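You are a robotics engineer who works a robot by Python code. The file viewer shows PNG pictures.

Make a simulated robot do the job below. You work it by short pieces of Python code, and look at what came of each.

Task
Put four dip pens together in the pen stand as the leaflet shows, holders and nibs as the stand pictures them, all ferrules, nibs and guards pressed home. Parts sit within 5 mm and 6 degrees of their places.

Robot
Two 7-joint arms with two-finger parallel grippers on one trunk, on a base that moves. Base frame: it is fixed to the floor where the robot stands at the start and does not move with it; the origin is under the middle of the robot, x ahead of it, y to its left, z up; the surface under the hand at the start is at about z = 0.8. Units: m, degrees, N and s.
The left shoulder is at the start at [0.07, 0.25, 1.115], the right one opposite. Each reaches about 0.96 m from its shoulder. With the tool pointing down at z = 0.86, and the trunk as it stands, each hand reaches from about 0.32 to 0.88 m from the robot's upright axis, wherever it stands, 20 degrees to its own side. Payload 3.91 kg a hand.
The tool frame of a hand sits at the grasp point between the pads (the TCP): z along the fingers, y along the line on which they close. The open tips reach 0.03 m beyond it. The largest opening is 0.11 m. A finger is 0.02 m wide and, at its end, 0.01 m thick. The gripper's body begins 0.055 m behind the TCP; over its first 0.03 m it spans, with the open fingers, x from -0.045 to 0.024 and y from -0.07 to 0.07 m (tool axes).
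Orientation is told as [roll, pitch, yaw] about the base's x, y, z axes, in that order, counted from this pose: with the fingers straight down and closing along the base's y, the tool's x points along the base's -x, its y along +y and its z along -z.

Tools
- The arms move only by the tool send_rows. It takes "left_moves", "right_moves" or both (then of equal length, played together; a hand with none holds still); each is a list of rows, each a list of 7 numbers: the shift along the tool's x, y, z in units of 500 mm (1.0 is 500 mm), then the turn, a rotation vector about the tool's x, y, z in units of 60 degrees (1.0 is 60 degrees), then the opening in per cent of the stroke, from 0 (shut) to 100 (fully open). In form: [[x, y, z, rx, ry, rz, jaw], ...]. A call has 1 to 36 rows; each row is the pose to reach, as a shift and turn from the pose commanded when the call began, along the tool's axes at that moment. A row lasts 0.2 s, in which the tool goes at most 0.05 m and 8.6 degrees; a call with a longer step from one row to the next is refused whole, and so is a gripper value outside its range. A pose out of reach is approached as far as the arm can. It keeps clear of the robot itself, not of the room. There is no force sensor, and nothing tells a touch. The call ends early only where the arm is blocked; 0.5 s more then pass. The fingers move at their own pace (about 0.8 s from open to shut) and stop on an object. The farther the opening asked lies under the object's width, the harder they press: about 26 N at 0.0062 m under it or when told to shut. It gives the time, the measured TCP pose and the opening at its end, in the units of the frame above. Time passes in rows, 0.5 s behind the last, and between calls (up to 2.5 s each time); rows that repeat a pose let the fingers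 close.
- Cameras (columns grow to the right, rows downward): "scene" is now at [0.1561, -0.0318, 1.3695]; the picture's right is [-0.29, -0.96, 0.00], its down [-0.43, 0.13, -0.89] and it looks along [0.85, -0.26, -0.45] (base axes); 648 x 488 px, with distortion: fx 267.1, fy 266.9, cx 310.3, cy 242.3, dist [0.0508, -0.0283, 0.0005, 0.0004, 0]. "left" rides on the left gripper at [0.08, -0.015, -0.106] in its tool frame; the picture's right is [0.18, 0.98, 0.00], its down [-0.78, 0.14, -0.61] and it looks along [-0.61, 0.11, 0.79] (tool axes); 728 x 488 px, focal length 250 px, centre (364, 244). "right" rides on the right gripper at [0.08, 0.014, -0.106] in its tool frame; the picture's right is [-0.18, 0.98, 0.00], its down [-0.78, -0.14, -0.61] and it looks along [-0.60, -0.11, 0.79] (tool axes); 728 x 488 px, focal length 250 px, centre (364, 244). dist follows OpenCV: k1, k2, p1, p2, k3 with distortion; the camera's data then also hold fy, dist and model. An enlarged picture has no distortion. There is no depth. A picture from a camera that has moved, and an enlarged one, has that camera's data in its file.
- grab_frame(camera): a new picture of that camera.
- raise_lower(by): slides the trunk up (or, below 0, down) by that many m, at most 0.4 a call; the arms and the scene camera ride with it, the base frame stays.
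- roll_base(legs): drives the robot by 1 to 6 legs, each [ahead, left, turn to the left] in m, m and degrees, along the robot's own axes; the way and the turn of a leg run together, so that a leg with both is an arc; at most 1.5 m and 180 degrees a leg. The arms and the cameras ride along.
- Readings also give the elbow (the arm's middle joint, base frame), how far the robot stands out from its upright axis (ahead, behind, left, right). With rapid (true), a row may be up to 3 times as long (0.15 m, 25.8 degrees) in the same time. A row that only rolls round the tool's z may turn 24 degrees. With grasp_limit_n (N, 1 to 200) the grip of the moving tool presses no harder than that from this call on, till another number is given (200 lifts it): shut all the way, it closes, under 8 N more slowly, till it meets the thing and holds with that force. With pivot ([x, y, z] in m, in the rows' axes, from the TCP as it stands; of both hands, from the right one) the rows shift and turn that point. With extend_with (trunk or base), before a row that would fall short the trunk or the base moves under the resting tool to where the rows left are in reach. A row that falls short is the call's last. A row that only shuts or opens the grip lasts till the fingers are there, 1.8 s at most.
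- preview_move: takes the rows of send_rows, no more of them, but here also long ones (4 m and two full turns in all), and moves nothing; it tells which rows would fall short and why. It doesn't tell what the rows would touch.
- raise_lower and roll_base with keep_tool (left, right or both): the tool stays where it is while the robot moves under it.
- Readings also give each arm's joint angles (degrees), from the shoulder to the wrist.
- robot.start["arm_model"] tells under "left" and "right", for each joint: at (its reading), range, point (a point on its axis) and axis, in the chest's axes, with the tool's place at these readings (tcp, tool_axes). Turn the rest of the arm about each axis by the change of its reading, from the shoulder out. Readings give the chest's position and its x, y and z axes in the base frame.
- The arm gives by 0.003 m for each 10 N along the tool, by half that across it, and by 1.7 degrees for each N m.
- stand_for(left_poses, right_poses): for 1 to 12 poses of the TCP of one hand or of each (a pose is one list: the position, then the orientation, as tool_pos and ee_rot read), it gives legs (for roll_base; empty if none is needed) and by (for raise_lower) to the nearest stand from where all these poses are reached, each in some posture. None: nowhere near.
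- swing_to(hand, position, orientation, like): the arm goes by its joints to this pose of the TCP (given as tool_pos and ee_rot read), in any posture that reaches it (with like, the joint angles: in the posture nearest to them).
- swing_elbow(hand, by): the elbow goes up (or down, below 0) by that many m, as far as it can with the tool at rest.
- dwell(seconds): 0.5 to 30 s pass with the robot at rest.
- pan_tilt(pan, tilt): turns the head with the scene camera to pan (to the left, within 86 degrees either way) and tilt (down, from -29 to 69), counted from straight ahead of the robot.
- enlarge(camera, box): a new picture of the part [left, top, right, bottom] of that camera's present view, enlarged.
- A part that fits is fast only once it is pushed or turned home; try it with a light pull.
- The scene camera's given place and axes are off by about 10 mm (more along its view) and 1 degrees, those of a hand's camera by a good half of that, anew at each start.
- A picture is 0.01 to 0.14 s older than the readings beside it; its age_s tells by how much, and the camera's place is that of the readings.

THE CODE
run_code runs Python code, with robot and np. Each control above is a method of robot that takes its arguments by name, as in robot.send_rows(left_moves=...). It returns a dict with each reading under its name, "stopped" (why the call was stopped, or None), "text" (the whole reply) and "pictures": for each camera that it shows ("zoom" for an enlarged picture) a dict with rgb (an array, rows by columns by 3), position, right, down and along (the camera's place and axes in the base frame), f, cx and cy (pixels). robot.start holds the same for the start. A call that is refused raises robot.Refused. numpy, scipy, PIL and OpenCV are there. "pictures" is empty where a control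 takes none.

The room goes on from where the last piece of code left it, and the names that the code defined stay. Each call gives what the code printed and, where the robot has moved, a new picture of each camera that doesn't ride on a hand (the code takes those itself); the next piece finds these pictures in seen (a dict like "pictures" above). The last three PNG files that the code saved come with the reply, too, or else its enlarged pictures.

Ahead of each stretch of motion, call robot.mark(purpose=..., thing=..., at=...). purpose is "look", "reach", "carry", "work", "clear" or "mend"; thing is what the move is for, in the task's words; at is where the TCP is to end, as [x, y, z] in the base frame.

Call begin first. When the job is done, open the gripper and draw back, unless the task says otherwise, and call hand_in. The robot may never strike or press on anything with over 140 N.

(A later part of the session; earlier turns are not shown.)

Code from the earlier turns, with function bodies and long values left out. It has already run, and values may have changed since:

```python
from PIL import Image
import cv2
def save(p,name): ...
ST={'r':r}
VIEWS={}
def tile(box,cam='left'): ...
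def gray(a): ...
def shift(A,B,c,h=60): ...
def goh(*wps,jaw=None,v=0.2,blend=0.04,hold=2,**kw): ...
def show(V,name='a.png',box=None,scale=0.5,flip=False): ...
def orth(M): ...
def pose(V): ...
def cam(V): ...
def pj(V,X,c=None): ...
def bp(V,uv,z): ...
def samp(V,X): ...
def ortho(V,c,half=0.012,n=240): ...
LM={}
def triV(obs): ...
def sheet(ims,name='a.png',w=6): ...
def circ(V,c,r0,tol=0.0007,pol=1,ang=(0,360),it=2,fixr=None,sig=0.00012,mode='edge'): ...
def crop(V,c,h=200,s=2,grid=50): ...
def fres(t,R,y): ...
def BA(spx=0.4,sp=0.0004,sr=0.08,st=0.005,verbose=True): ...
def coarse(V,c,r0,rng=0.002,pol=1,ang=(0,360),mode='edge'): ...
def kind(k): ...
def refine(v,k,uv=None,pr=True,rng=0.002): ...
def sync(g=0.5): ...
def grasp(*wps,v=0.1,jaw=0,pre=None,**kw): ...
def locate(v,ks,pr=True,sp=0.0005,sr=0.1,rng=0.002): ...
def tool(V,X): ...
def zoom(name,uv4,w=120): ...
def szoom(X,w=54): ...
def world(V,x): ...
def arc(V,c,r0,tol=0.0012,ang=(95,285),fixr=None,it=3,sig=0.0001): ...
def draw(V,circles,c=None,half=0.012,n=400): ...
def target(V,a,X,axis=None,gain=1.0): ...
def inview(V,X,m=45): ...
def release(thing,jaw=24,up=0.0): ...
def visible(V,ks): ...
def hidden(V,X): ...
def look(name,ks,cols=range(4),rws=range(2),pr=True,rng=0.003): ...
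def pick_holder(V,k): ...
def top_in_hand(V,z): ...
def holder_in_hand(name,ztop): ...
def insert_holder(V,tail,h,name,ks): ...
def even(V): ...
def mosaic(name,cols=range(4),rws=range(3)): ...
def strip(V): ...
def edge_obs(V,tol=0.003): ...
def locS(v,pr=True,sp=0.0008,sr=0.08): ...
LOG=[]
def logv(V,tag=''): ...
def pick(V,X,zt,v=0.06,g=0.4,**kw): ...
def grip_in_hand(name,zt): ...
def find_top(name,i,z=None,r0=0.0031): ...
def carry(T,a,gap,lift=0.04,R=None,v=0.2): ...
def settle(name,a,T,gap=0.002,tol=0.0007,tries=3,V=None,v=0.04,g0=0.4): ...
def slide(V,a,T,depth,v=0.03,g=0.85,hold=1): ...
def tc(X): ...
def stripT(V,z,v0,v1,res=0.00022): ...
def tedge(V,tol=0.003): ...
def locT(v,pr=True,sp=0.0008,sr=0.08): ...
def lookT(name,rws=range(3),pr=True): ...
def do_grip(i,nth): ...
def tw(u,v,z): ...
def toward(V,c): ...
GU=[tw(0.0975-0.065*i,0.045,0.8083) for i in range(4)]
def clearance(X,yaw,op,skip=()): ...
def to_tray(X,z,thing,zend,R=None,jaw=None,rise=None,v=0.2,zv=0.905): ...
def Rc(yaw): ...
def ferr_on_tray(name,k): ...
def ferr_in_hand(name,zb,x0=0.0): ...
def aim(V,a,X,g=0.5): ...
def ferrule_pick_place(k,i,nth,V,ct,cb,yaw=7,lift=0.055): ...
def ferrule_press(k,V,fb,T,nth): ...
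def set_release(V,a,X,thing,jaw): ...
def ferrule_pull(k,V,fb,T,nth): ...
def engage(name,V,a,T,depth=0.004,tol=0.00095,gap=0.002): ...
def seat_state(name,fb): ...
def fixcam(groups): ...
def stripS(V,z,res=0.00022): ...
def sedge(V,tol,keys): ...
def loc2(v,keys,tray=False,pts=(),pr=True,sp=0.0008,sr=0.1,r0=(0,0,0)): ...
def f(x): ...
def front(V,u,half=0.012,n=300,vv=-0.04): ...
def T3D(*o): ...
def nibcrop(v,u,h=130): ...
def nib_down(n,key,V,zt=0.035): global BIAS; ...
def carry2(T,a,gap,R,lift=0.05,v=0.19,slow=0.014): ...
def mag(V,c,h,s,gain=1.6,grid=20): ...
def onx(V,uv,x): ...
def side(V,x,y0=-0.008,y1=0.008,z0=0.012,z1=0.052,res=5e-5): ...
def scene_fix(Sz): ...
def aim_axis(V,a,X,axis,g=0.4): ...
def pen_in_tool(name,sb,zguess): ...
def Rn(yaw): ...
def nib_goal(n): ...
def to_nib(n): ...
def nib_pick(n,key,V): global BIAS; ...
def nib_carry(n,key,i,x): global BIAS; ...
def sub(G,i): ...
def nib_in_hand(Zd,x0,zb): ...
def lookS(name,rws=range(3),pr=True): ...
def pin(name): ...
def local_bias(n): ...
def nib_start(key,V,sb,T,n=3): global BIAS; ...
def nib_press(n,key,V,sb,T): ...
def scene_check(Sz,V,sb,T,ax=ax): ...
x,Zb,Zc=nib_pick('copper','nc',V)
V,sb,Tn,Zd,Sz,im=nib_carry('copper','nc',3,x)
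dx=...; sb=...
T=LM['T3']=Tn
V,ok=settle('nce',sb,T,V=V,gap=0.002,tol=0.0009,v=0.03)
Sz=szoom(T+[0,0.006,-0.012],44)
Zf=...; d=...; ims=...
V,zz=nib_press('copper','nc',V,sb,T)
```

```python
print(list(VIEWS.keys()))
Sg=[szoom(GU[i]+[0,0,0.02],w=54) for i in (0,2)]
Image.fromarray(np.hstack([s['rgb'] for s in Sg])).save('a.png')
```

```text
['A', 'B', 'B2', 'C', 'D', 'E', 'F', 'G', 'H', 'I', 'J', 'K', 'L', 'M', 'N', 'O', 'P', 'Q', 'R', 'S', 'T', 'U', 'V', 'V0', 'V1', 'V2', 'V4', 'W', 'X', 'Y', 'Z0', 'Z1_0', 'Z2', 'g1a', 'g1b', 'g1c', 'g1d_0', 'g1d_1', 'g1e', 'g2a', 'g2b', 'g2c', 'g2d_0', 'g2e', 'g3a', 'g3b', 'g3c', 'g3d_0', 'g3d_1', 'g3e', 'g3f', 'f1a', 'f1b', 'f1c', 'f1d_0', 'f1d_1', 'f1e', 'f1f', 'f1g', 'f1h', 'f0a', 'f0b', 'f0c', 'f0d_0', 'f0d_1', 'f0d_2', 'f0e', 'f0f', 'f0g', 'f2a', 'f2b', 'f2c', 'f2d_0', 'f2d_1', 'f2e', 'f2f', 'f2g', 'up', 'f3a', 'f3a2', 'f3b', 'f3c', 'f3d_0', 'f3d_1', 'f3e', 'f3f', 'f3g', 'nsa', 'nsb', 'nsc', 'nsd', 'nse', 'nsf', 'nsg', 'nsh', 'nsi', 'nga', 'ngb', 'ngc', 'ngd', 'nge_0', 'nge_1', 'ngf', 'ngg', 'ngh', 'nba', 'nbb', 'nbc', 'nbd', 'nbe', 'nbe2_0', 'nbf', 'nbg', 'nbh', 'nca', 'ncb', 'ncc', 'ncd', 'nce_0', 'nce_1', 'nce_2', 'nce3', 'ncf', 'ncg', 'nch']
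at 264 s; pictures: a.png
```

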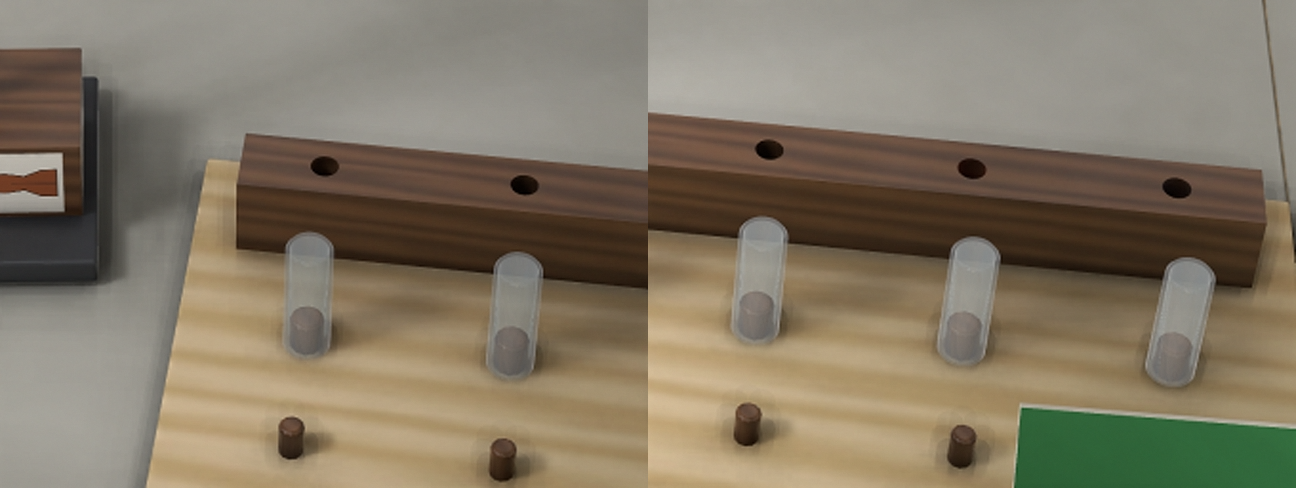

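```python
ims=[]
for n in VIEWS:
    V_=VIEWS[n]
    if 'p' not in V_: continue
    C,R=cam(V_)
    out=[]
    for i in range(4):
        uv=pj(V_,GU[i]+[0,0,0.02]);d=np.linalg.norm(GU[i]+[0,0,0.02]-C)
        if 80<uv[0]<2830 and 80<uv[1]<1400 and d<0.22 and ((GU[i]-C)@R)[2]>0: out.append((i,uv.round().astype(int).tolist(),round(d,3)))
    if out: print(n,V_['rgb'].shape,C.round(3),out)
```

```text
X (1952, 2912, 3) [ 0.757 -0.121  0.991] [(0, [1365, 968], np.float64(0.204)), (1, [1034, 884], np.float64(0.207))]
Y (1952, 2912, 3) [ 0.756 -0.121  0.96 ] [(0, [1351, 1078], np.float64(0.18)), (1, [971, 990], np.float64(0.185)), (2, [529, 889], np.float64(0.21))]
g1a (1952, 2912, 3) [ 0.753 -0.186  0.991] [(1, [1366, 975], np.float64(0.204)), (2, [1037, 892], np.float64(0.208))]
g1b (1952, 2912, 3) [ 0.756 -0.185  0.959] [(0, [1682, 1151], np.float64(0.196)), (1, [1348, 1074], np.float64(0.178)), (2, [962, 985], np.float64(0.183)), (3, [513, 882], np.float64(0.208))]
g2a (1952, 2912, 3) [ 0.753 -0.252  0.992] [(2, [1371, 965], np.float64(0.204)), (3, [1042, 882], np.float64(0.208))]
g2b (1952, 2912, 3) [ 0.752 -0.251  0.959] [(1, [1685, 1156], np.float64(0.198)), (2, [1352, 1079], np.float64(0.179)), (3, [970, 991], np.float64(0.183))]
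g3a (1952, 2912, 3) [ 0.751 -0.317  0.992] [(2, [1665, 1043], np.float64(0.22)), (3, [1372, 968], np.float64(0.203))]
g3b (1952, 2912, 3) [ 0.748 -0.314  0.959] [(2, [1679, 1154], np.float64(0.197)), (3, [1346, 1077], np.float64(0.179))]
f1a (1952, 2912, 3) [ 0.78  -0.127  0.967] [(0, [1143, 888], np.float64(0.171)), (1, [737, 598], np.float64(0.173)), (2, [118, 157], np.float64(0.198))]
f1b (1952, 2912, 3) [ 0.781 -0.126  0.946] [(0, [1107, 961], np.float64(0.154)), (1, [632, 645], np.float64(0.157))]
f0a (1952, 2912, 3) [ 0.823 -0.106  0.979] [(0, [1300, 647], np.float64(0.16)), (1, [843, 418], np.float64(0.171)), (2, [237, 113], np.float64(0.204))]
f0b (1952, 2912, 3) [ 0.823 -0.107  0.946] [(0, [1269, 743], np.float64(0.13)), (1, [694, 472], np.float64(0.143))]
f2a (1952, 2912, 3) [ 0.841 -0.204  0.981] [(0, [1487, 939], np.float64(0.186)), (1, [1333, 608], np.float64(0.161))]
f2b (1952, 2912, 3) [ 0.838 -0.201  0.947] [(0, [1470, 1055], np.float64(0.158)), (1, [1275, 681], np.float64(0.128))]
nsa (1952, 2912, 3) [ 0.796 -0.24   0.991] [(1, [904, 657], np.float64(0.194)), (2, [834, 153], np.float64(0.18))]
nsb (1952, 2912, 3) [ 0.797 -0.24   0.958] [(0, [881, 1083], np.float64(0.205)), (1, [810, 745], np.float64(0.168)), (2, [684, 146], np.float64(0.151))]
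nsc (1952, 2912, 3) [ 0.797 -0.241  0.958] [(0, [883, 1086], np.float64(0.205)), (1, [813, 749], np.float64(0.168)), (2, [689, 154], np.float64(0.151))]
nga (1952, 2912, 3) [ 0.784 -0.369  0.989] [(3, [935, 657], np.float64(0.196))]
ngb (1952, 2912, 3) [ 0.784 -0.368  0.96 ] [(2, [899, 1055], np.float64(0.208)), (3, [836, 719], np.float64(0.172))]
ngc (1952, 2912, 3) [ 0.784 -0.369  0.96 ] [(2, [900, 1055], np.float64(0.208)), (3, [837, 720], np.float64(0.172))]
nba (1952, 2912, 3) [ 0.79  -0.175  0.99 ] [(0, [933, 654], np.float64(0.197)), (1, [874, 164], np.float64(0.183))]
nbb (1952, 2912, 3) [ 0.791 -0.174  0.959] [(0, [835, 722], np.float64(0.172)), (1, [726, 139], np.float64(0.156))]
nbc (1952, 2912, 3) [ 0.791 -0.175  0.959] [(0, [834, 730], np.float64(0.172)), (1, [720, 152], np.float64(0.156))]
nca (1952, 2912, 3) [ 0.786 -0.307  0.99 ] [(2, [942, 669], np.float64(0.197)), (3, [883, 188], np.float64(0.182))]
ncb (1952, 2912, 3) [ 0.786 -0.304  0.958] [(1, [900, 1062], np.float64(0.207)), (2, [835, 726], np.float64(0.171)), (3, [720, 139], np.float64(0.155))]
ncc (1952, 2912, 3) [ 0.786 -0.303  0.958] [(1, [897, 1061], np.float64(0.207)), (2, [829, 723], np.float64(0.17)), (3, [711, 132], np.float64(0.155))]
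at 264 s; pictures: none, as the robot has not moved
```

```python
def vview(V,c,z0,z1,half=0.012,res=6e-5,gain=1.3,step=5):
    "picture laid on the vertical plane through c that faces the camera"
    C,_=cam(V);d=c-C;d[2]=0;d/=np.linalg.norm(d);e=np.array([d[1],-d[0],0])
    y=np.arange(-half,half,res)+res/2;z=np.arange(z1,z0,-res)-res/2
    X=np.array([c[0],c[1],0])+y[None,:,None]*e+z[:,None,None]*np.array([0,0,1.])
    a=np.ascontiguousarray(np.clip(samp(V,X)*gain,0,255).astype(np.uint8))
    for yy in range(-10,12,2):
        u=int(round((yy*1e-3+half)/res));
        if 0<=u<a.shape[1]: a[:10,u]=(255,0,0);cv2.putText(a,str(yy),(u-6,22),0,0.35,(255,0,0),1)
    for zz in range(int(np.ceil((z0-c[2])*1000/step))*step,int((z1-c[2])*1000),step):
        v=int(round((z1-c[2]-zz*1e-3)/res))
        if 0<=v<a.shape[0]: a[v,::8]=(255,0,0);cv2.putText(a,str(zz),(2,v-2),0,0.4,(255,0,0),1)
    return a
ims=[]
for n,i in [('Y',0),('g1b',1),('f1b',0),('nbb',0)]:
    V_=VIEWS[n];C,_=cam(V_);print(n,np.degrees(np.arctan2(C[2]-0.84,np.hypot(*(C-GU[i])[:2]))))
    ims.append(vview(V_,GU[i],0.795,0.860))
sheet(ims,'a.png',4)
```

```text
Y 44.210857733361635
g1b 44.52207026993966
f1b 46.851912615864684
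nbb 47.088424094570826
at 264 s; pictures: a.png
```

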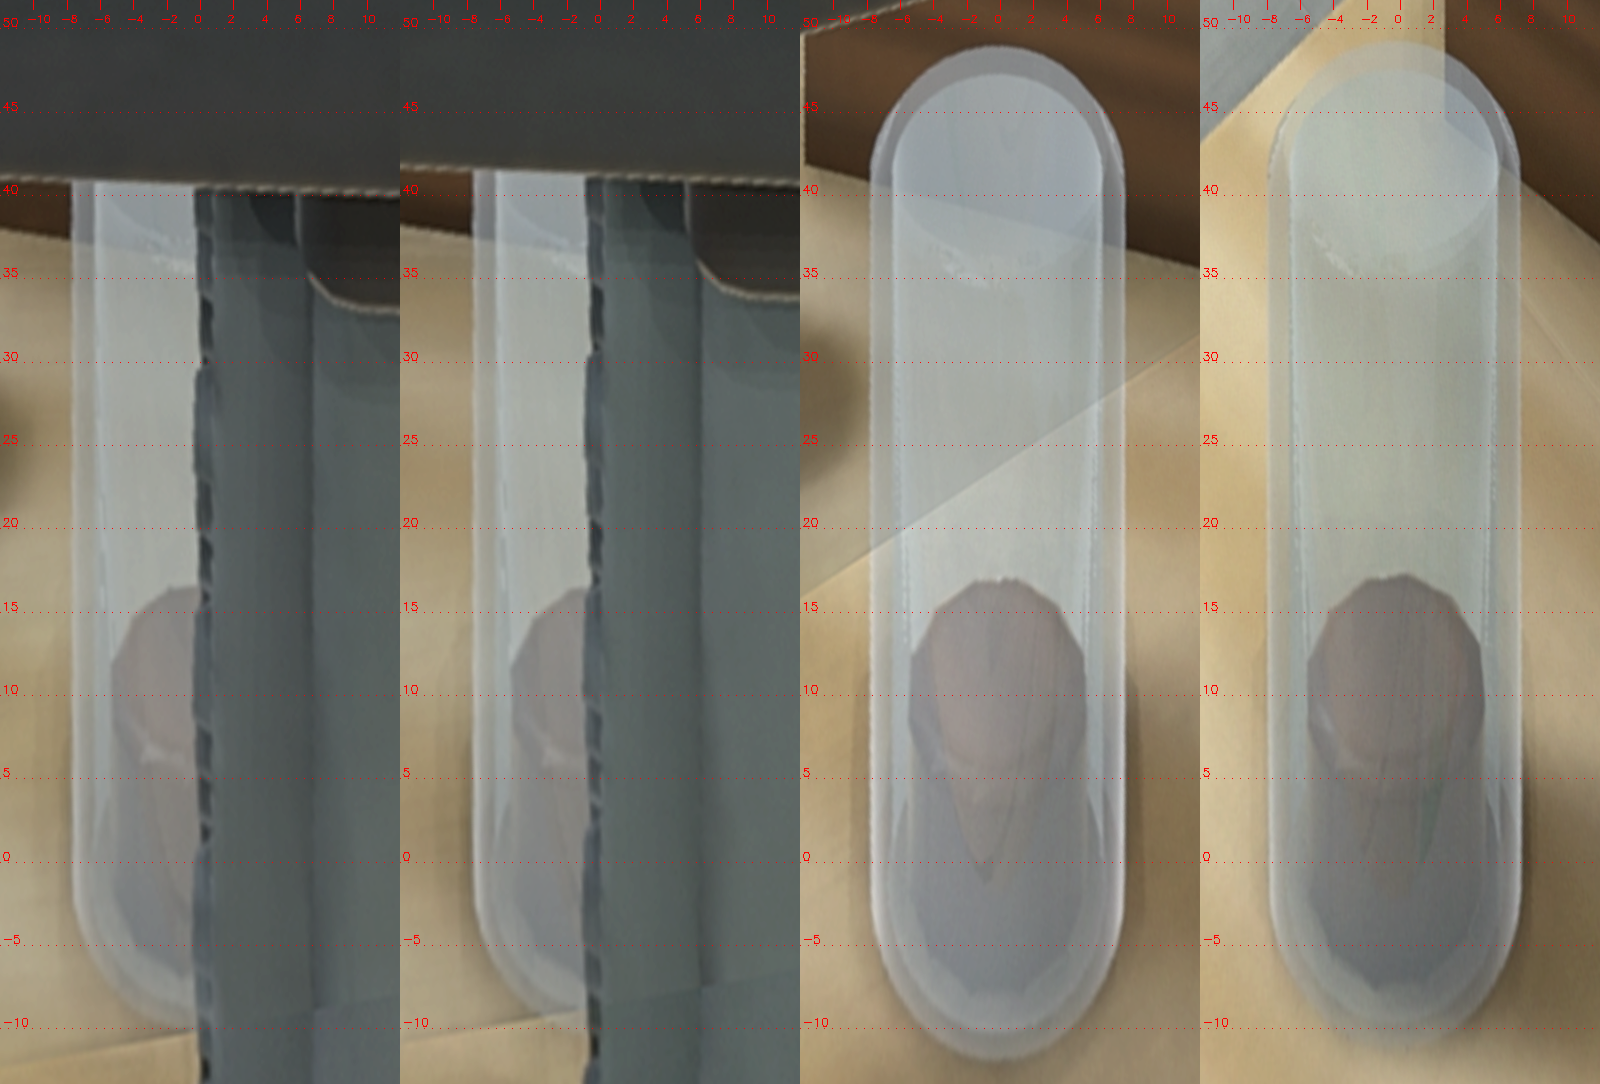

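```python
def guard_top(V,c,z):
    a=toward(V,c)
    ct,rt,e=arc(V,[c[0],c[1],z],0.0076,tol=0.001,ang=(a+95,a+265),fixr=0.0076)
    return ct,rt,e
for i,names in [(0,['f1b','nbb','f0b','f2b','f1a']),(1,['f1b','nsb','f0b','f2b']),(2,['ncb','ncc','ngb']),(3,['ngb','ngc','g2b'])]:
    obs=[]
    for n in names:
        V_=VIEWS[n];a=toward(V_,GU[i])
        cb,rb,e=arc(V_,GU[i],0.0076,tol=0.001,ang=(a-85,a+85),fixr=0.0076)
        ct,rt,e2=guard_top(V_,cb,0.8493)
        C,_=cam(V_);d=(cb-C)[:2];d/=np.linalg.norm(d)
        # height at which the top lies over the base
        s=((cb-C)[:2]@d)/((ct-C)[:2]@d);zt=C[2]+s*(ct[2]-C[2])
        print(i,n,'base',((cb-GU[i])*1000).round(2)[:2],round(e,3),'top',((ct-GU[i])*1000).round(2)[:2],round(e2,3),'len',round((zt-0.8083)*1000,2))
```

```text
0 f1b base [-0.33  0.07] 0.001 top [1.62 0.52] 0.053 len 42.91
0 nbb base [-0.37  0.07] 0.038 top [-0.86 -0.26] 0.141 len 40.41
0 f0b base [-0.16  0.13] 0.002 top [0.49 0.05] 0.019 len 42.1
0 f2b base [0.03 0.06] 0.075 top [-0.87 -1.38] 0.202 len 39.41
0 f1a base [-0.27 -0.01] 0.003 top [1.05 0.27] 0.052 len 42.57
1 f1b base [-0.3   0.27] 0.001 top [-0.77  0.4 ] 0.182 len 40.55
1 nsb base [-0.2  -0.28] 0.03 top [1.23 0.95] 0.047 len 42.91
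1 f0b base [-0.04  0.37] 0.001 top [ 1.04 -0.8 ] 0.04 len 42.84
1 f2b base [-0.1   0.29] 0.001 top [0.05 0.54] 0.021 len 41.55
2 ncb base [-0.2   0.02] 0.002 top [1.32 1.3 ] 0.048 len 42.92
2 ncc base [-0.18  0.02] 0.017 top [1.38 1.31] 0.053 len 42.94
2 ngb base [-0.22  0.2 ] 0.033 top [0.39 0.07] 0.184 len 41.16
3 ngb base [-0.17  0.45] 0.002 top [1.35 1.69] 0.05 len 42.92
3 ngc base [-0.23  0.4 ] 0.001 top [1.28 1.59] 0.06 len 42.88
3 g2b base [-0.2   0.14] 0.004 top [-0.69  0.52] 0.145 len 40.48
at 264 s; pictures: none, as the robot has not moved
```

```python
GLEN=0.0425
set_release(V,sb,T+[0,0,-0.0097],'copper nib',13)
BIAS_S=tuple(local_bias(6));print(BIAS_S)
BIAS=(0.0008,-0.0009,0.0006)
X=GU[0]+[-0.0002,0.0001,0]-np.array(BIAS)
to_tray(X,0.895,'first guard',0.859,R=Rc(6),jaw=26,rise=1.046,zv=0.93)
V=lookT('q0a');logv(V)
show(V,'a.png')
```

```text
t 264.7 n 3 stop None pos [0.9399 0.0189 0.9962] rot [-3.5, 0.1, 96.9] err mm [ 2.57 -0.49  0.02] open 0.0138 elbow [0.6271, 0.2007, 1.3238] q [40.2, 89.0, -63.0, 71.1, -85.5, 65.3, -47.6] chest z 1.336
(np.float64(0.0018762182398422277), np.float64(-0.0003940350840470832), np.float64(0.0011751757967511504))
t 269.6 n 23 stop None pos [ 0.878  -0.104   0.8946] rot [0.0, 0.2, 6.1] err mm [ 0.97 -0.47 -0.4 ] open 0.0288 elbow [0.6512, 0.1437, 1.2561] q [42.3, 76.0, -68.6, 74.1, -93.4, 62.8, -123.4] chest z 1.3357
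q0a dpose [-0.77  0.15 -0.36  0.08  0.03 -0.24] {'nb': (0.03, 17), 'nf': (0.09, 10), 'nl': (0.06, 9), 'hf': (-0.01, 33), 'tl': (-0.01, 23)}
   true-cmd [ 0.2  -0.32 -0.76]
at 270 s; pictures: scene, a.png
```

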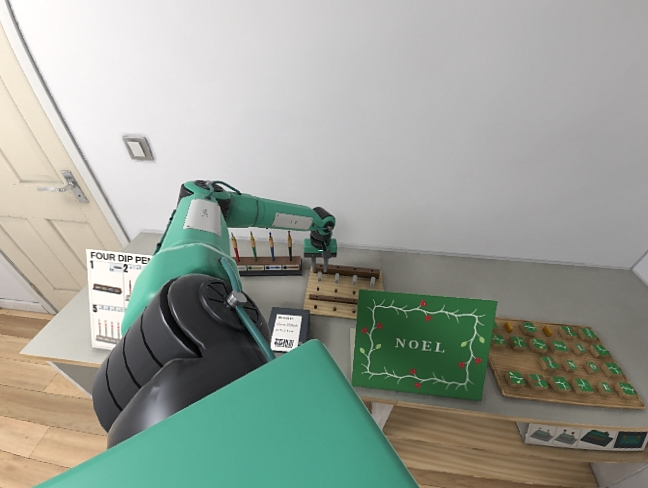

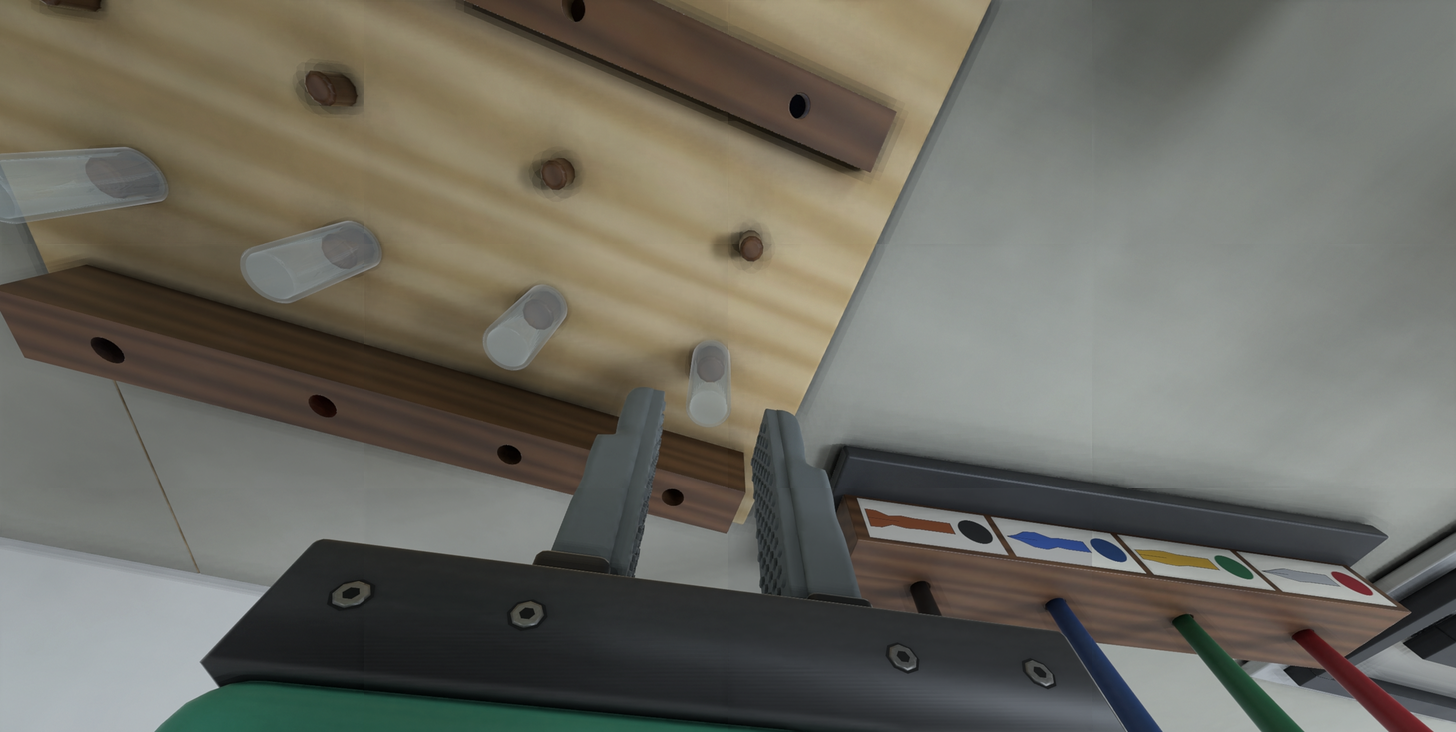

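```python
def guard_on_tray(name,i):
    V=VIEWS[name];Z=zoom(name,pj(V,GU[i]+[0,0,0.02]));a=toward(Z,GU[i])
    cb,rb,e=arc(Z,GU[i],0.0076,tol=0.001,ang=(a-85,a+85),fixr=0.0076)
    ct,rt,e2=guard_top(Z,cb,0.8083+GLEN)
    print('base',((cb-GU[i])*1000).round(2),round(e,3),'top',((ct-GU[i])*1000).round(2),round(e2,3),'in tool',(tool(Z,ct)*1000).round(2))
    return cb,ct,Z
cb,ct,Z=guard_on_tray('q0a',0)
Image.fromarray(draw(Z,[(cb,0.0076),(ct,0.0076)],c=(cb+ct)/2,half=0.022,n=500)).save('a.png')
S1=szoom((LM['T1']+LM['T2'])/2+[0,0,-0.005],w=90)
Image.fromarray(S1['rgb']).resize((1296,976),Image.LANCZOS).save('b.png')
```

```text
base [-0.19  0.04  0.  ] 0.005 top [-0.29 -0.12 42.5 ] 0.036 in tool [-0.59 -0.91 43.44]
at 270 s; pictures: a.png, b.png
```

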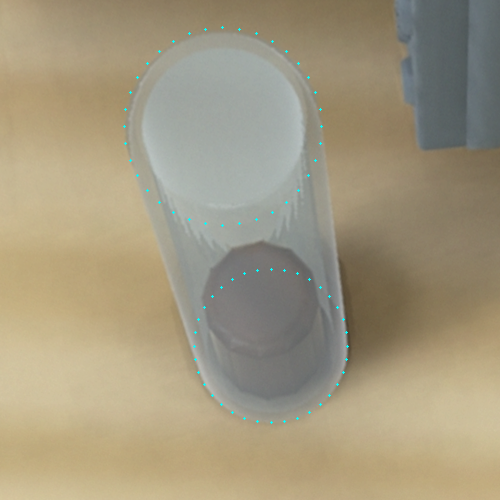

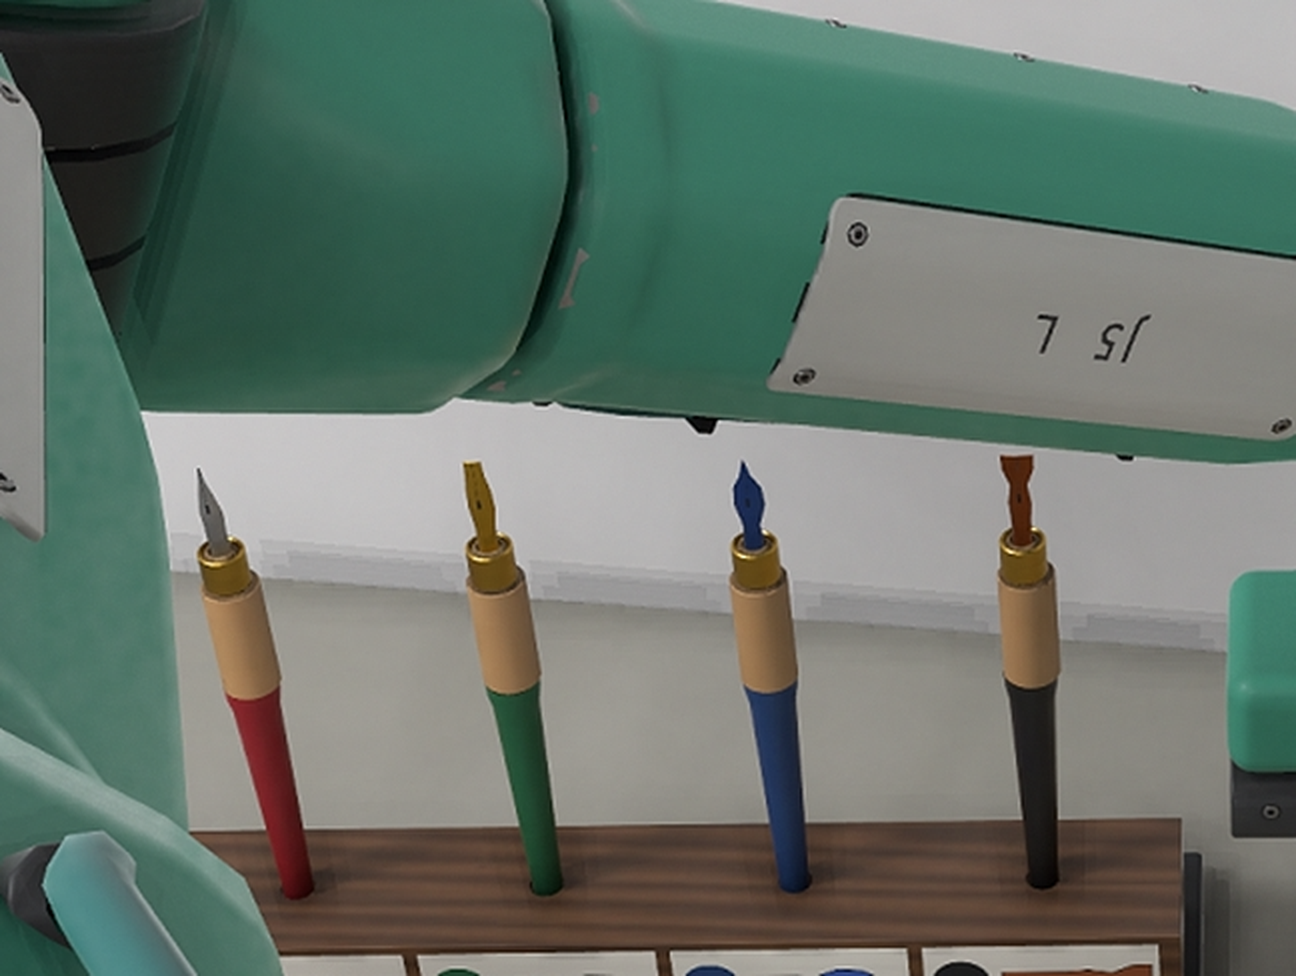

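```python
ZG=0.006
Xg=np.array([*((cb+ct)/2)[:2],0.8083+GLEN])
pick(V,Xg,ZG)
V=lookT('q0b');logv(V)
Z=zoom('q0b',(1425,790),w=120)
a_=toward(Z,GU[0])
cb2,rb,e=arc(Z,cb,0.0076,tol=0.0012,ang=(a_-80,a_+80),fixr=0.0076)
print('bottom in tool',(tool(Z,cb2)*1000).round(2),e,'top z in tool',tool(Z,Xg)*1000)
Image.fromarray(Z['rgb']).save('a.png')
Image.fromarray(draw(Z,[(cb2,0.0076)],c=cb2+[0.012,0,0],half=0.03,n=600)).save('b.png')
```

```text
t 271.5 n 7 stop None pos [ 0.8778 -0.1051  0.8566] rot [0.0, 0.3, 6.1] err mm [ 0.55 -1.19 -0.14] open 0.014 elbow [0.6547, 0.1245, 1.2362] q [40.4, 72.5, -69.2, 69.5, -93.5, 59.9, -125.0] chest z 1.3367
q0b dpose [ 0.16  0.06  0.16  0.06  0.02 -0.22] {'nb': (0.07, 17), 'nf': (0.13, 10), 'nl': (0.04, 13), 'hf': (0.0, 25), 'tl': (-0.04, 23)}
   true-cmd [ 0.71 -1.13  0.01]
bottom in tool [-0.25 -0.03 48.46] 0.011462053496679836 top z in tool [0.089  0.4834 5.9605]
at 272 s; pictures: scene, a.png, b.png
```

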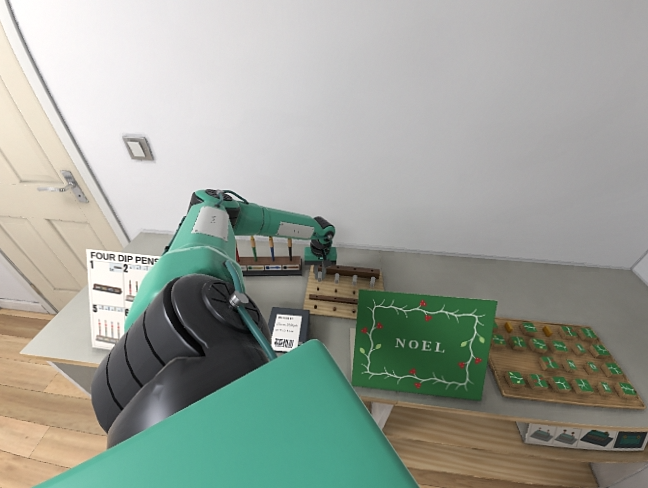

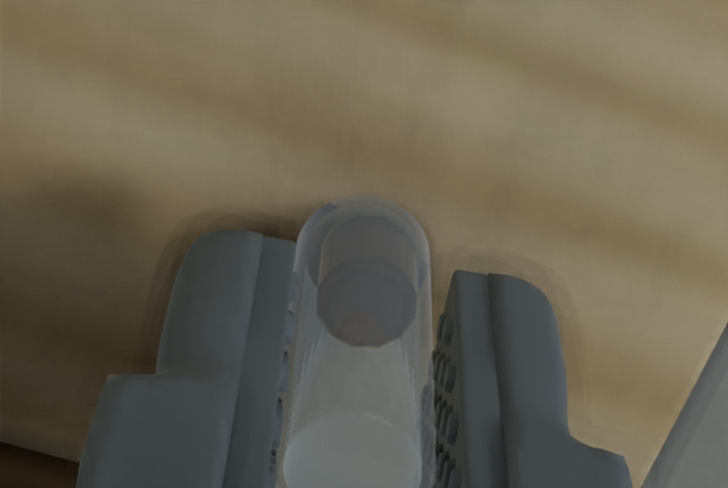

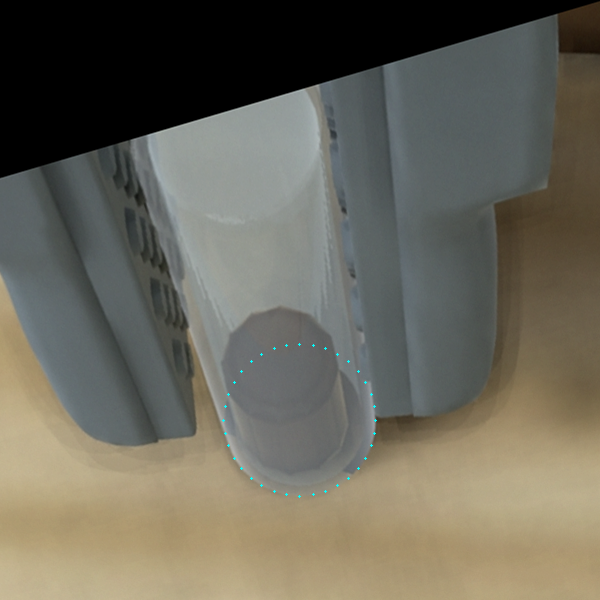

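```python
ga=np.array([-0.00025,0,0.04846]);CLEAR=1.003
BIAS=(0.0016,-0.0005,0.0003)
T=LM['T0'].copy()
robot.mark(purpose='carry',thing='guard to the red pen',at=[float(T[0]),float(T[1]),1.002])
carry2(T,ga,0.036,Rc(6),lift=0.05)
V=lookS('q0c');logv(V);print('offset',((world(V,ga)-T)*1000).round(2))
show(V,'a.png')
Z=zoom('q0c',(1425,760),w=120);Image.fromarray(Z['rgb']).save('b.png')
```

```text
t 275.2 n 18 stop None pos [0.9192 0.2156 1.0451] rot [0.0, 0.3, 6.1] err mm [ 2.69 -0.29 -1.26] open 0.014 elbow [0.5816, 0.2539, 1.3905] q [45.2, 103.6, -80.9, 64.2, -63.8, 64.3, -164.8] chest z 1.336
q0c dpose [-0.06 -0.32 -0.07 -0.12  0.06 -0.14] {'back': (0.1, 46), 'left': (-0.04, 24), 'right': (-0.02, 19), 'label': (0.05, 57)}
   true-cmd [ 2.63 -0.61 -1.33]
offset [ 0.72 -0.23 34.37]
at 275 s; pictures: scene, a.png, b.png
```

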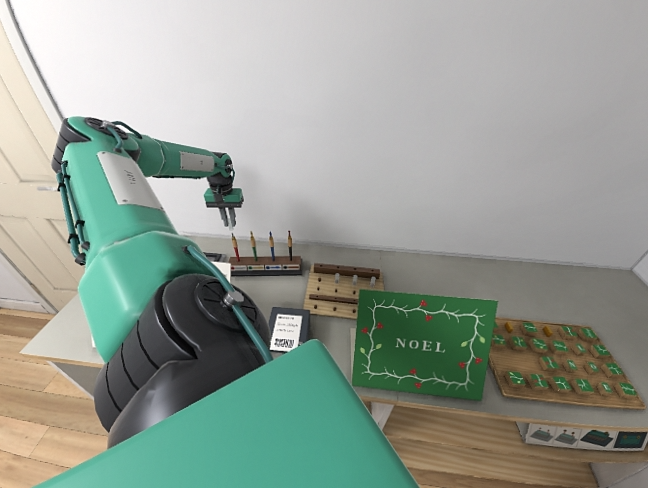

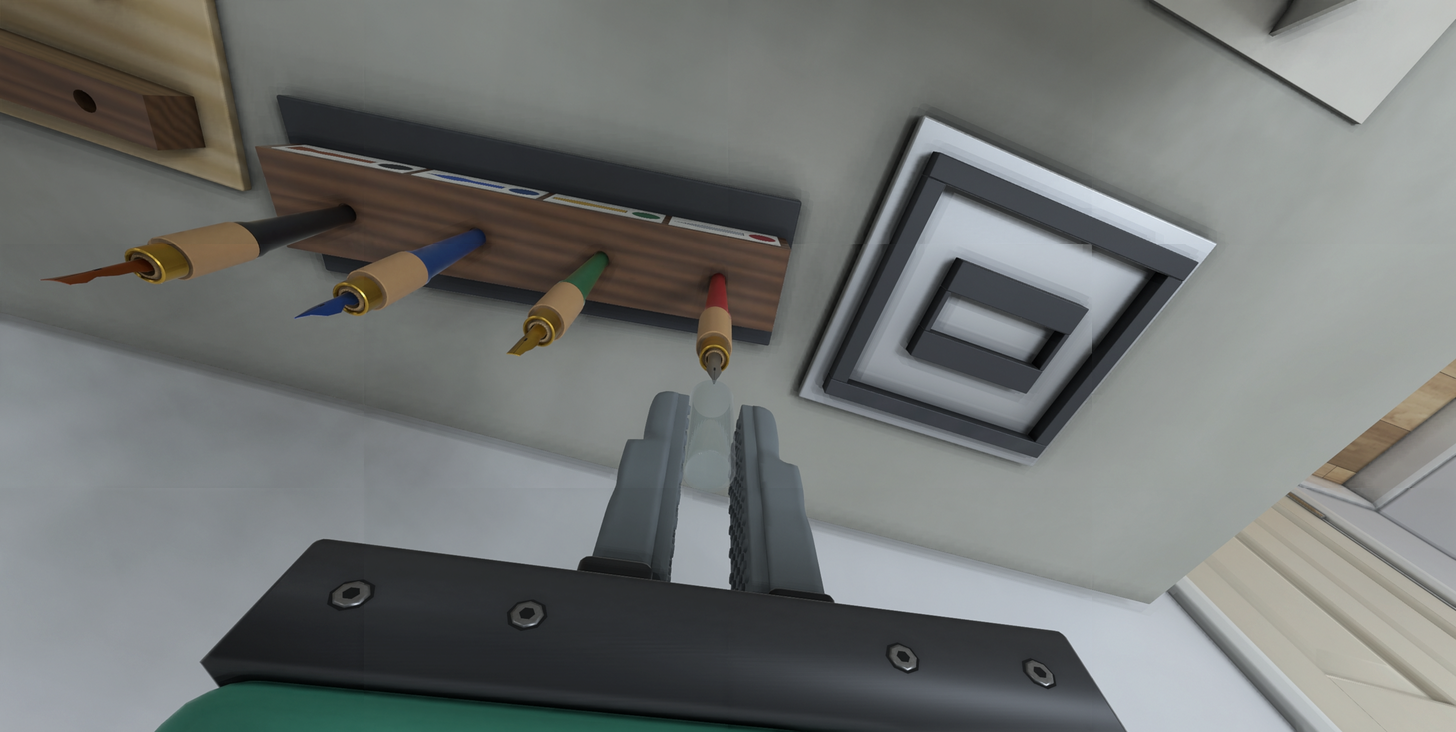

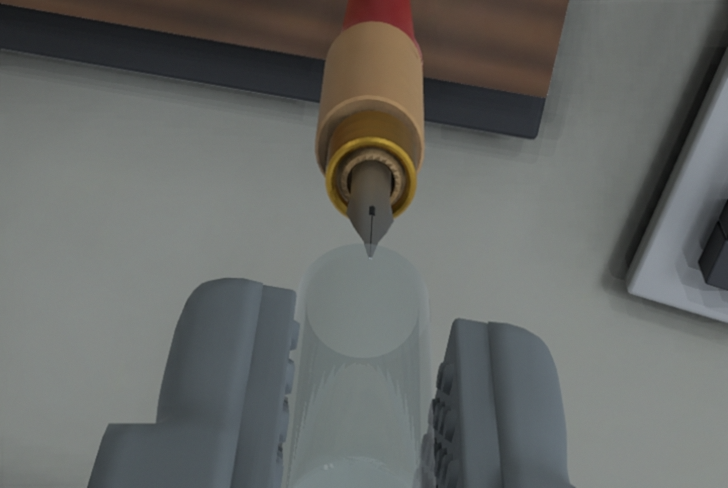

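```python
def fer_top(Z,T):
    a=toward(Z,T)
    c=coarse(Z,T,0.0048,rng=0.003,ang=(a-130,a+130))
    c,r,e=circ(Z,c,0.0048,tol=0.0004,ang=(a-130,a+130))
    return c,r,e
def guard_mouth(Z,ga):
    X=world(Z,ga);a=toward(Z,X)
    c,r,e=arc(Z,X,0.00625,tol=0.0006,ang=(a+100,a+260),fixr=0.00625)
    c2,r2,e2=arc(Z,X,0.0076,tol=0.0006,ang=(a-85,a+85),fixr=0.0076)
    print('mouth far-inner',(tool(Z,c)*1000).round(2),round(e,3),'near-outer',(tool(Z,c2)*1000).round(2),round(e2,3))
    return c,c2
c,r,e=fer_top(Z,T);print('ferrule',((c-T)*1000).round(2),r,e)
m1,m2=guard_mouth(Z,ga)
def stretch(a):
    a=a.astype(float);lo,hi=np.percentile(a,2),np.percentile(a,98);return np.clip((a-lo)/(hi-lo)*255,0,255).astype(np.uint8)
sheet([draw(Z,[(c,r),(c,0.00585)],half=0.012,n=500),stretch(draw(Z,[(m1,0.00625),(m2,0.0076)],half=0.012,n=500))],'a.png',2)
```

```text
ferrule [ 0.2  -0.06  0.  ] 0.005156308012292732 0.011187644518023579
mouth far-inner [-0.53  0.01 48.46] 0.0 near-outer [-0.18 -0.03 48.46] 0.018
at 275 s; pictures: a.png
```

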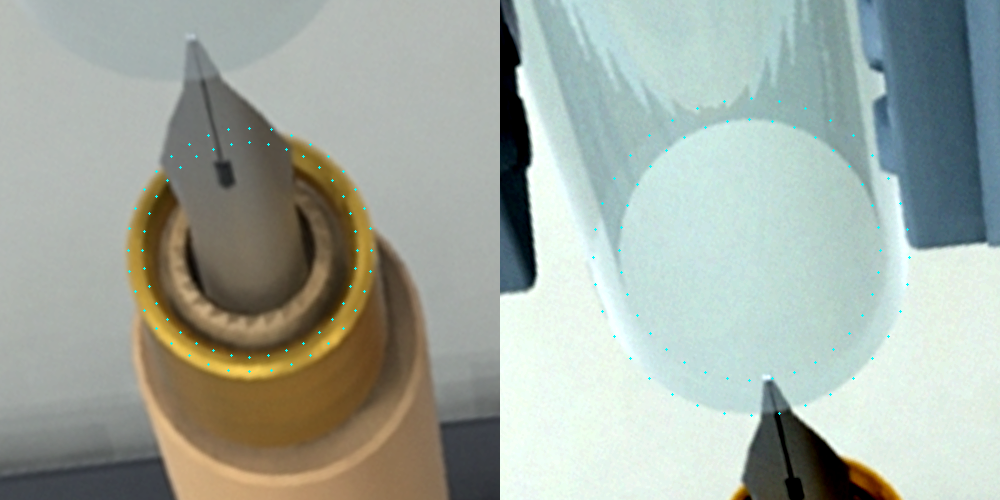

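```python
T=c.copy();ga=np.array([-0.0003,0,0.04846])
BIAS=(0.0020,-0.0005,0.0)
V,ok=settle('q0d',ga,T,V=V,gap=0.0025,tol=0.00095,tries=1,v=0.045)
Z=zoom('q0d_0',(1425,790),w=100)
c,r,e=fer_top(Z,T);print('ferrule',((c-T)*1000).round(2),r,e)
Image.fromarray(Z['rgb']).save('b.png')
sheet([draw(Z,[(c,r),(world(Z,ga),0.0076)],half=0.012,n=500)],'a.png',1)
```

```text
t 276.6 n 6 stop None pos [0.9175 0.2157 1.0128] rot [0.0, 0.3, 6.0] err mm [ 1.18 -0.29 -0.89] open 0.014 elbow [0.5927, 0.2505, 1.3785] q [44.3, 101.2, -84.2, 62.6, -61.5, 60.6, -166.0] chest z 1.336
   true-cmd [ 2.17 -0.66 -1.26]
   offset [-0.05 -0.09  1.77]
ferrule [-0.55  0.05  0.  ] 0.005108082650870629 0.059995282131104555
at 277 s; pictures: scene, b.png, a.png
```

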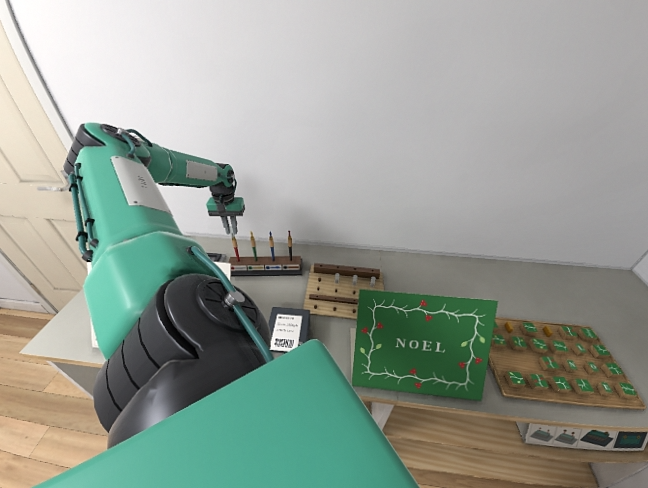

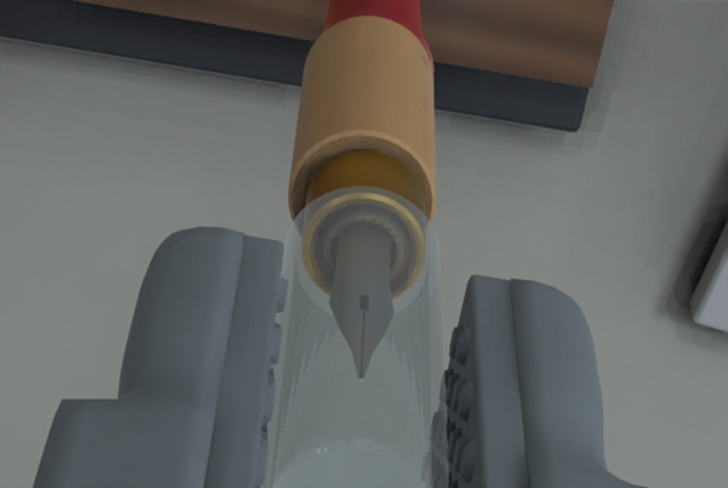

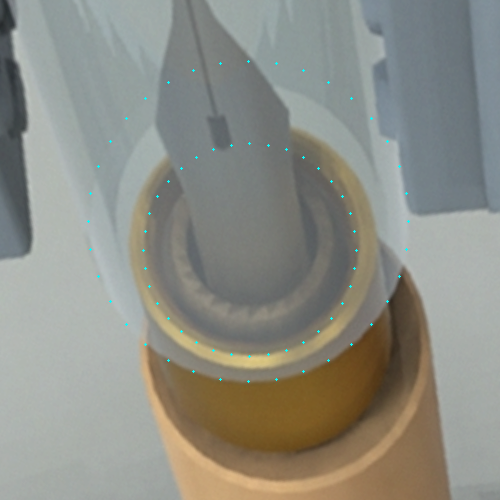

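```python
T=(T+c)/2
robot.mark(purpose='work',thing='press the guard home on the red pen',at=[float(T[0]),float(T[1]),1.002])
BIAS=(0.0020,-0.0006,-0.0003)
slide(V,ga,T,0.004,v=0.012,g=0.5)
V=lookS('q0e');logv(V);print('offset',((world(V,ga)-T)*1000).round(2))
Z=zoom('q0e',(1425,790),w=100)
c,r,e=fer_top(Z,T);print('ferrule',((c-T)*1000).round(2),r,e)
m1,m2=guard_mouth(Z,ga)
Image.fromarray(Z['rgb']).save('b.png')
Sz=szoom(T+[0,0,0.005],w=54);Image.fromarray(Sz['rgb']).save('a.png')
```

```text
t 277.8 n 5 stop None pos [0.9173 0.2165 1.0112] rot [0.0, 0.1, 6.0] err mm [1.13 0.43 3.76] open 0.014 elbow [0.5927, 0.2505, 1.3785] q [44.1, 101.1, -84.5, 62.7, -61.3, 59.9, -165.9] chest z 1.3363
q0e dpose [ 0.52 -1.   -0.92 -0.09  0.01  0.01] {'back': (0.04, 51), 'left': (0.02, 24), 'right': (-0.01, 19), 'label': (0.03, 59)}
   true-cmd [ 1.65 -0.57  2.84]
offset [-0.27  0.07 -0.38]
ferrule [0.07 0.9  0.  ] 0.005124839839092461 0.08385447609989742
mouth far-inner [-0.07  0.39 48.46] 0.174 near-outer [-0.18 -0.07 48.46] 0.002
at 278 s; pictures: scene, b.png, a.png
```

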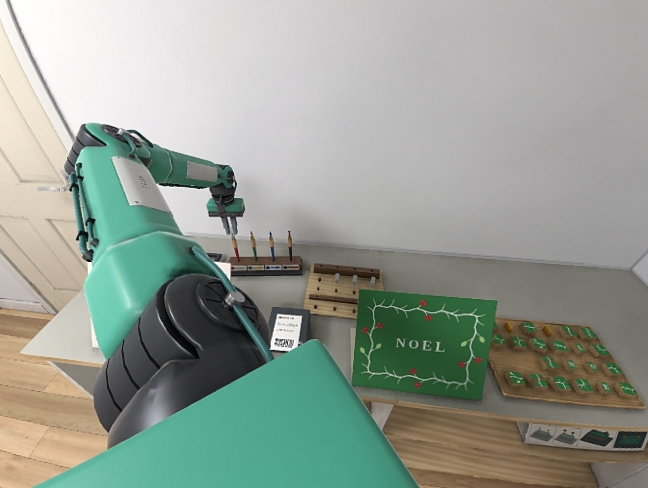

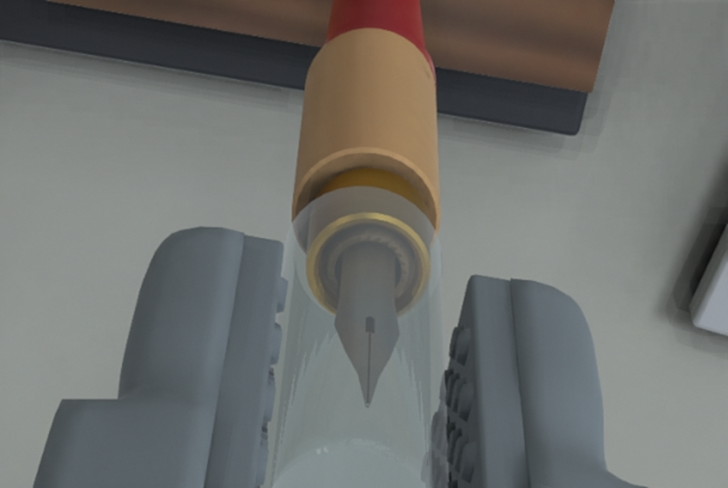

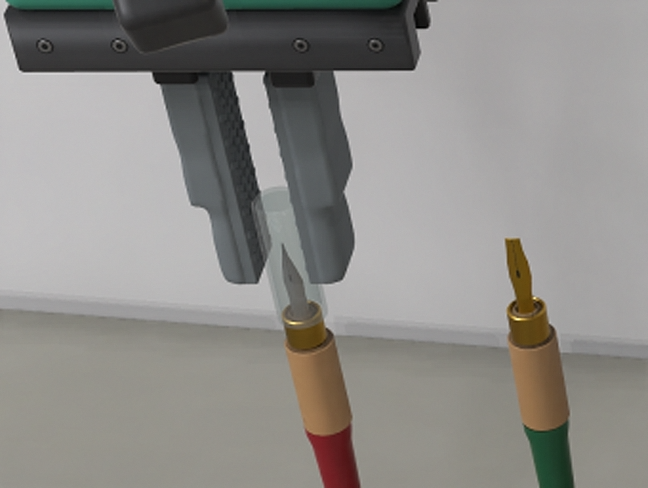

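```python
Xm=world(Z,ga)
Z2=zoom('q0e',pj(V,Xm),w=60)
a1=draw(Z2,[(Xm,0.0076),(Xm,0.00625)],half=0.011,n=640)
a2=stretch(np.clip(ortho(Z2,Xm,0.011,640),0,255))
sheet([a1,a2],'a.png',2)
print('ferrule in tool',tool(Z,c)*1000)
```

```text
ferrule in tool [-0.7253  0.7876 48.0812]
at 278 s; pictures: a.png
```

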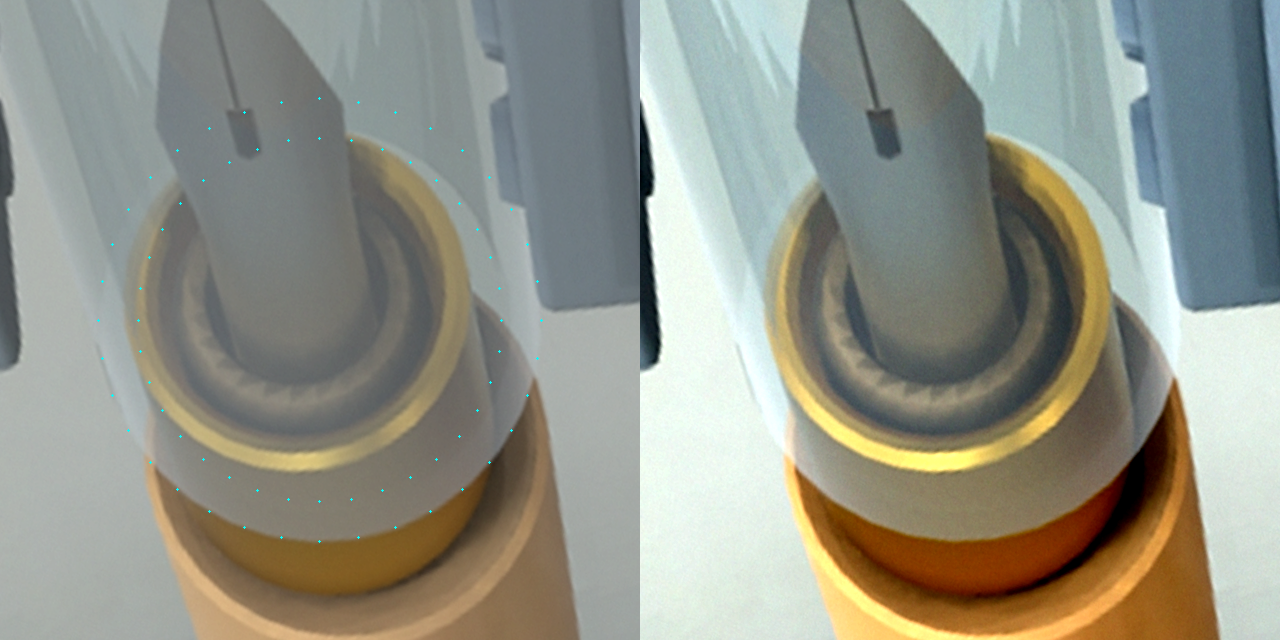

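```python
robot.mark(purpose='mend',thing='free the guard from the ferrule rim',at=[float(T[0]),float(T[1]),1.012])
BIAS=(0.0018,-0.0006,-0.0008)
p_,R_=aim(V,ga,T+[0,0.0003,0.0012],g=0.0)
goh((p_,R_),v=0.02,hold=1)
def rel(name,T,ga,w=60):
    V=lookS(name,range(2),pr=False);logv(V);Xm=world(V,ga)
    Z=zoom(name,pj(V,Xm),w=w);c,r,e=fer_top(Z,T)
    print('mouth-T',((Xm-T)*1000).round(2),'ferrule-T',((c-T)*1000).round(2),round(r*1000,2),round(e,3),'mouth-ferrule',((Xm-c)*1000).round(2))
    return V,c,Z,draw(Z,[(Xm,0.0076),(Xm,0.00625),(c,r)],half=0.011,n=640)
V,c,Z,im=rel('q0f',T,ga);sheet([im],'a.png',1)
```

```text
t 278.5 n 3 stop None pos [0.9176 0.2153 1.0114] rot [0.0, 0.2, 6.1] err mm [ 1.32 -1.03 -1.26] open 0.014 elbow [0.5927, 0.2505, 1.3785] q [44.1, 101.2, -84.2, 62.8, -61.5, 60.2, -165.8] chest z 1.3345
   true-cmd [ 2.06 -1.41 -2.02]
mouth-T [ 0.17 -0.5  -0.02] ferrule-T [0.61 0.4  0.  ] 5.11 0.072 mouth-ferrule [-0.44 -0.9  -0.02]
at 279 s; pictures: scene, a.png
```

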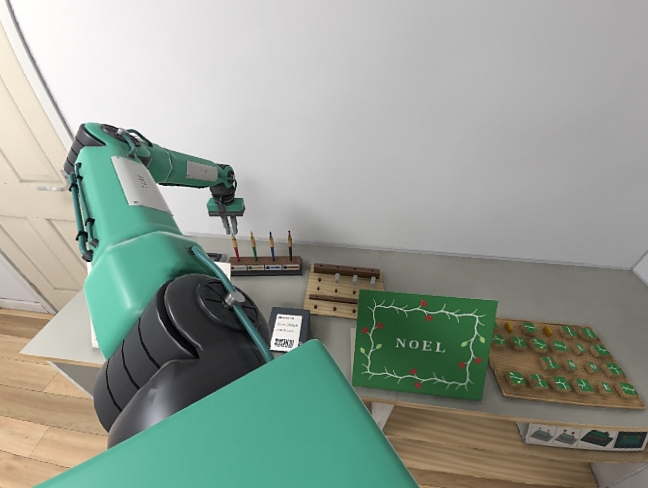

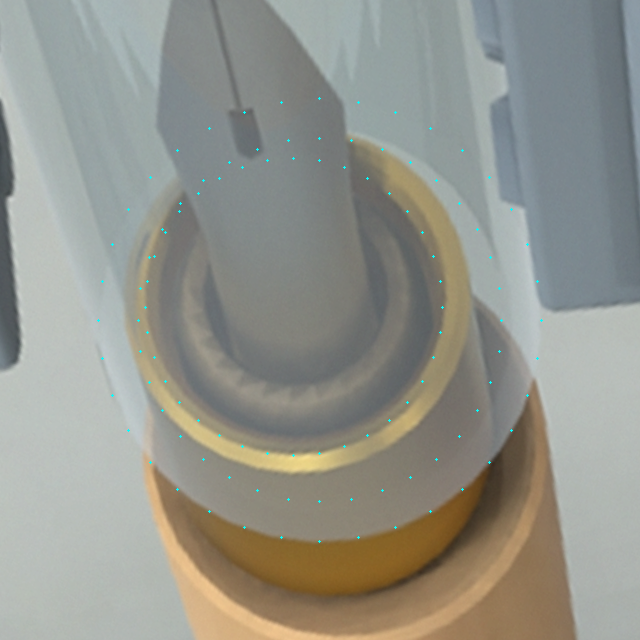

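```python
goh((ST['cp']+[0.0001,0.0007,0.0018],ST['cR']),v=0.012,hold=1)
V,c,Z,im=rel('q0g',T,ga);sheet([im],'a.png',1)
```

```text
t 279.2 n 3 stop None pos [0.9186 0.2178 1.0136] rot [0.0, 0.2, 6.1] err mm [ 2.22  0.77 -0.86] open 0.014 elbow [0.5926, 0.2469, 1.3818] q [44.1, 101.5, -84.0, 62.9, -61.5, 60.4, -165.8] chest z 1.3347
   true-cmd [ 1.78 -0.68 -0.7 ]
mouth-T [-0.03  0.89  3.1 ] ferrule-T [-0.28  0.15  0.  ] 5.09 0.082 mouth-ferrule [0.24 0.74 3.1 ]
at 279 s; pictures: scene, a.png
```

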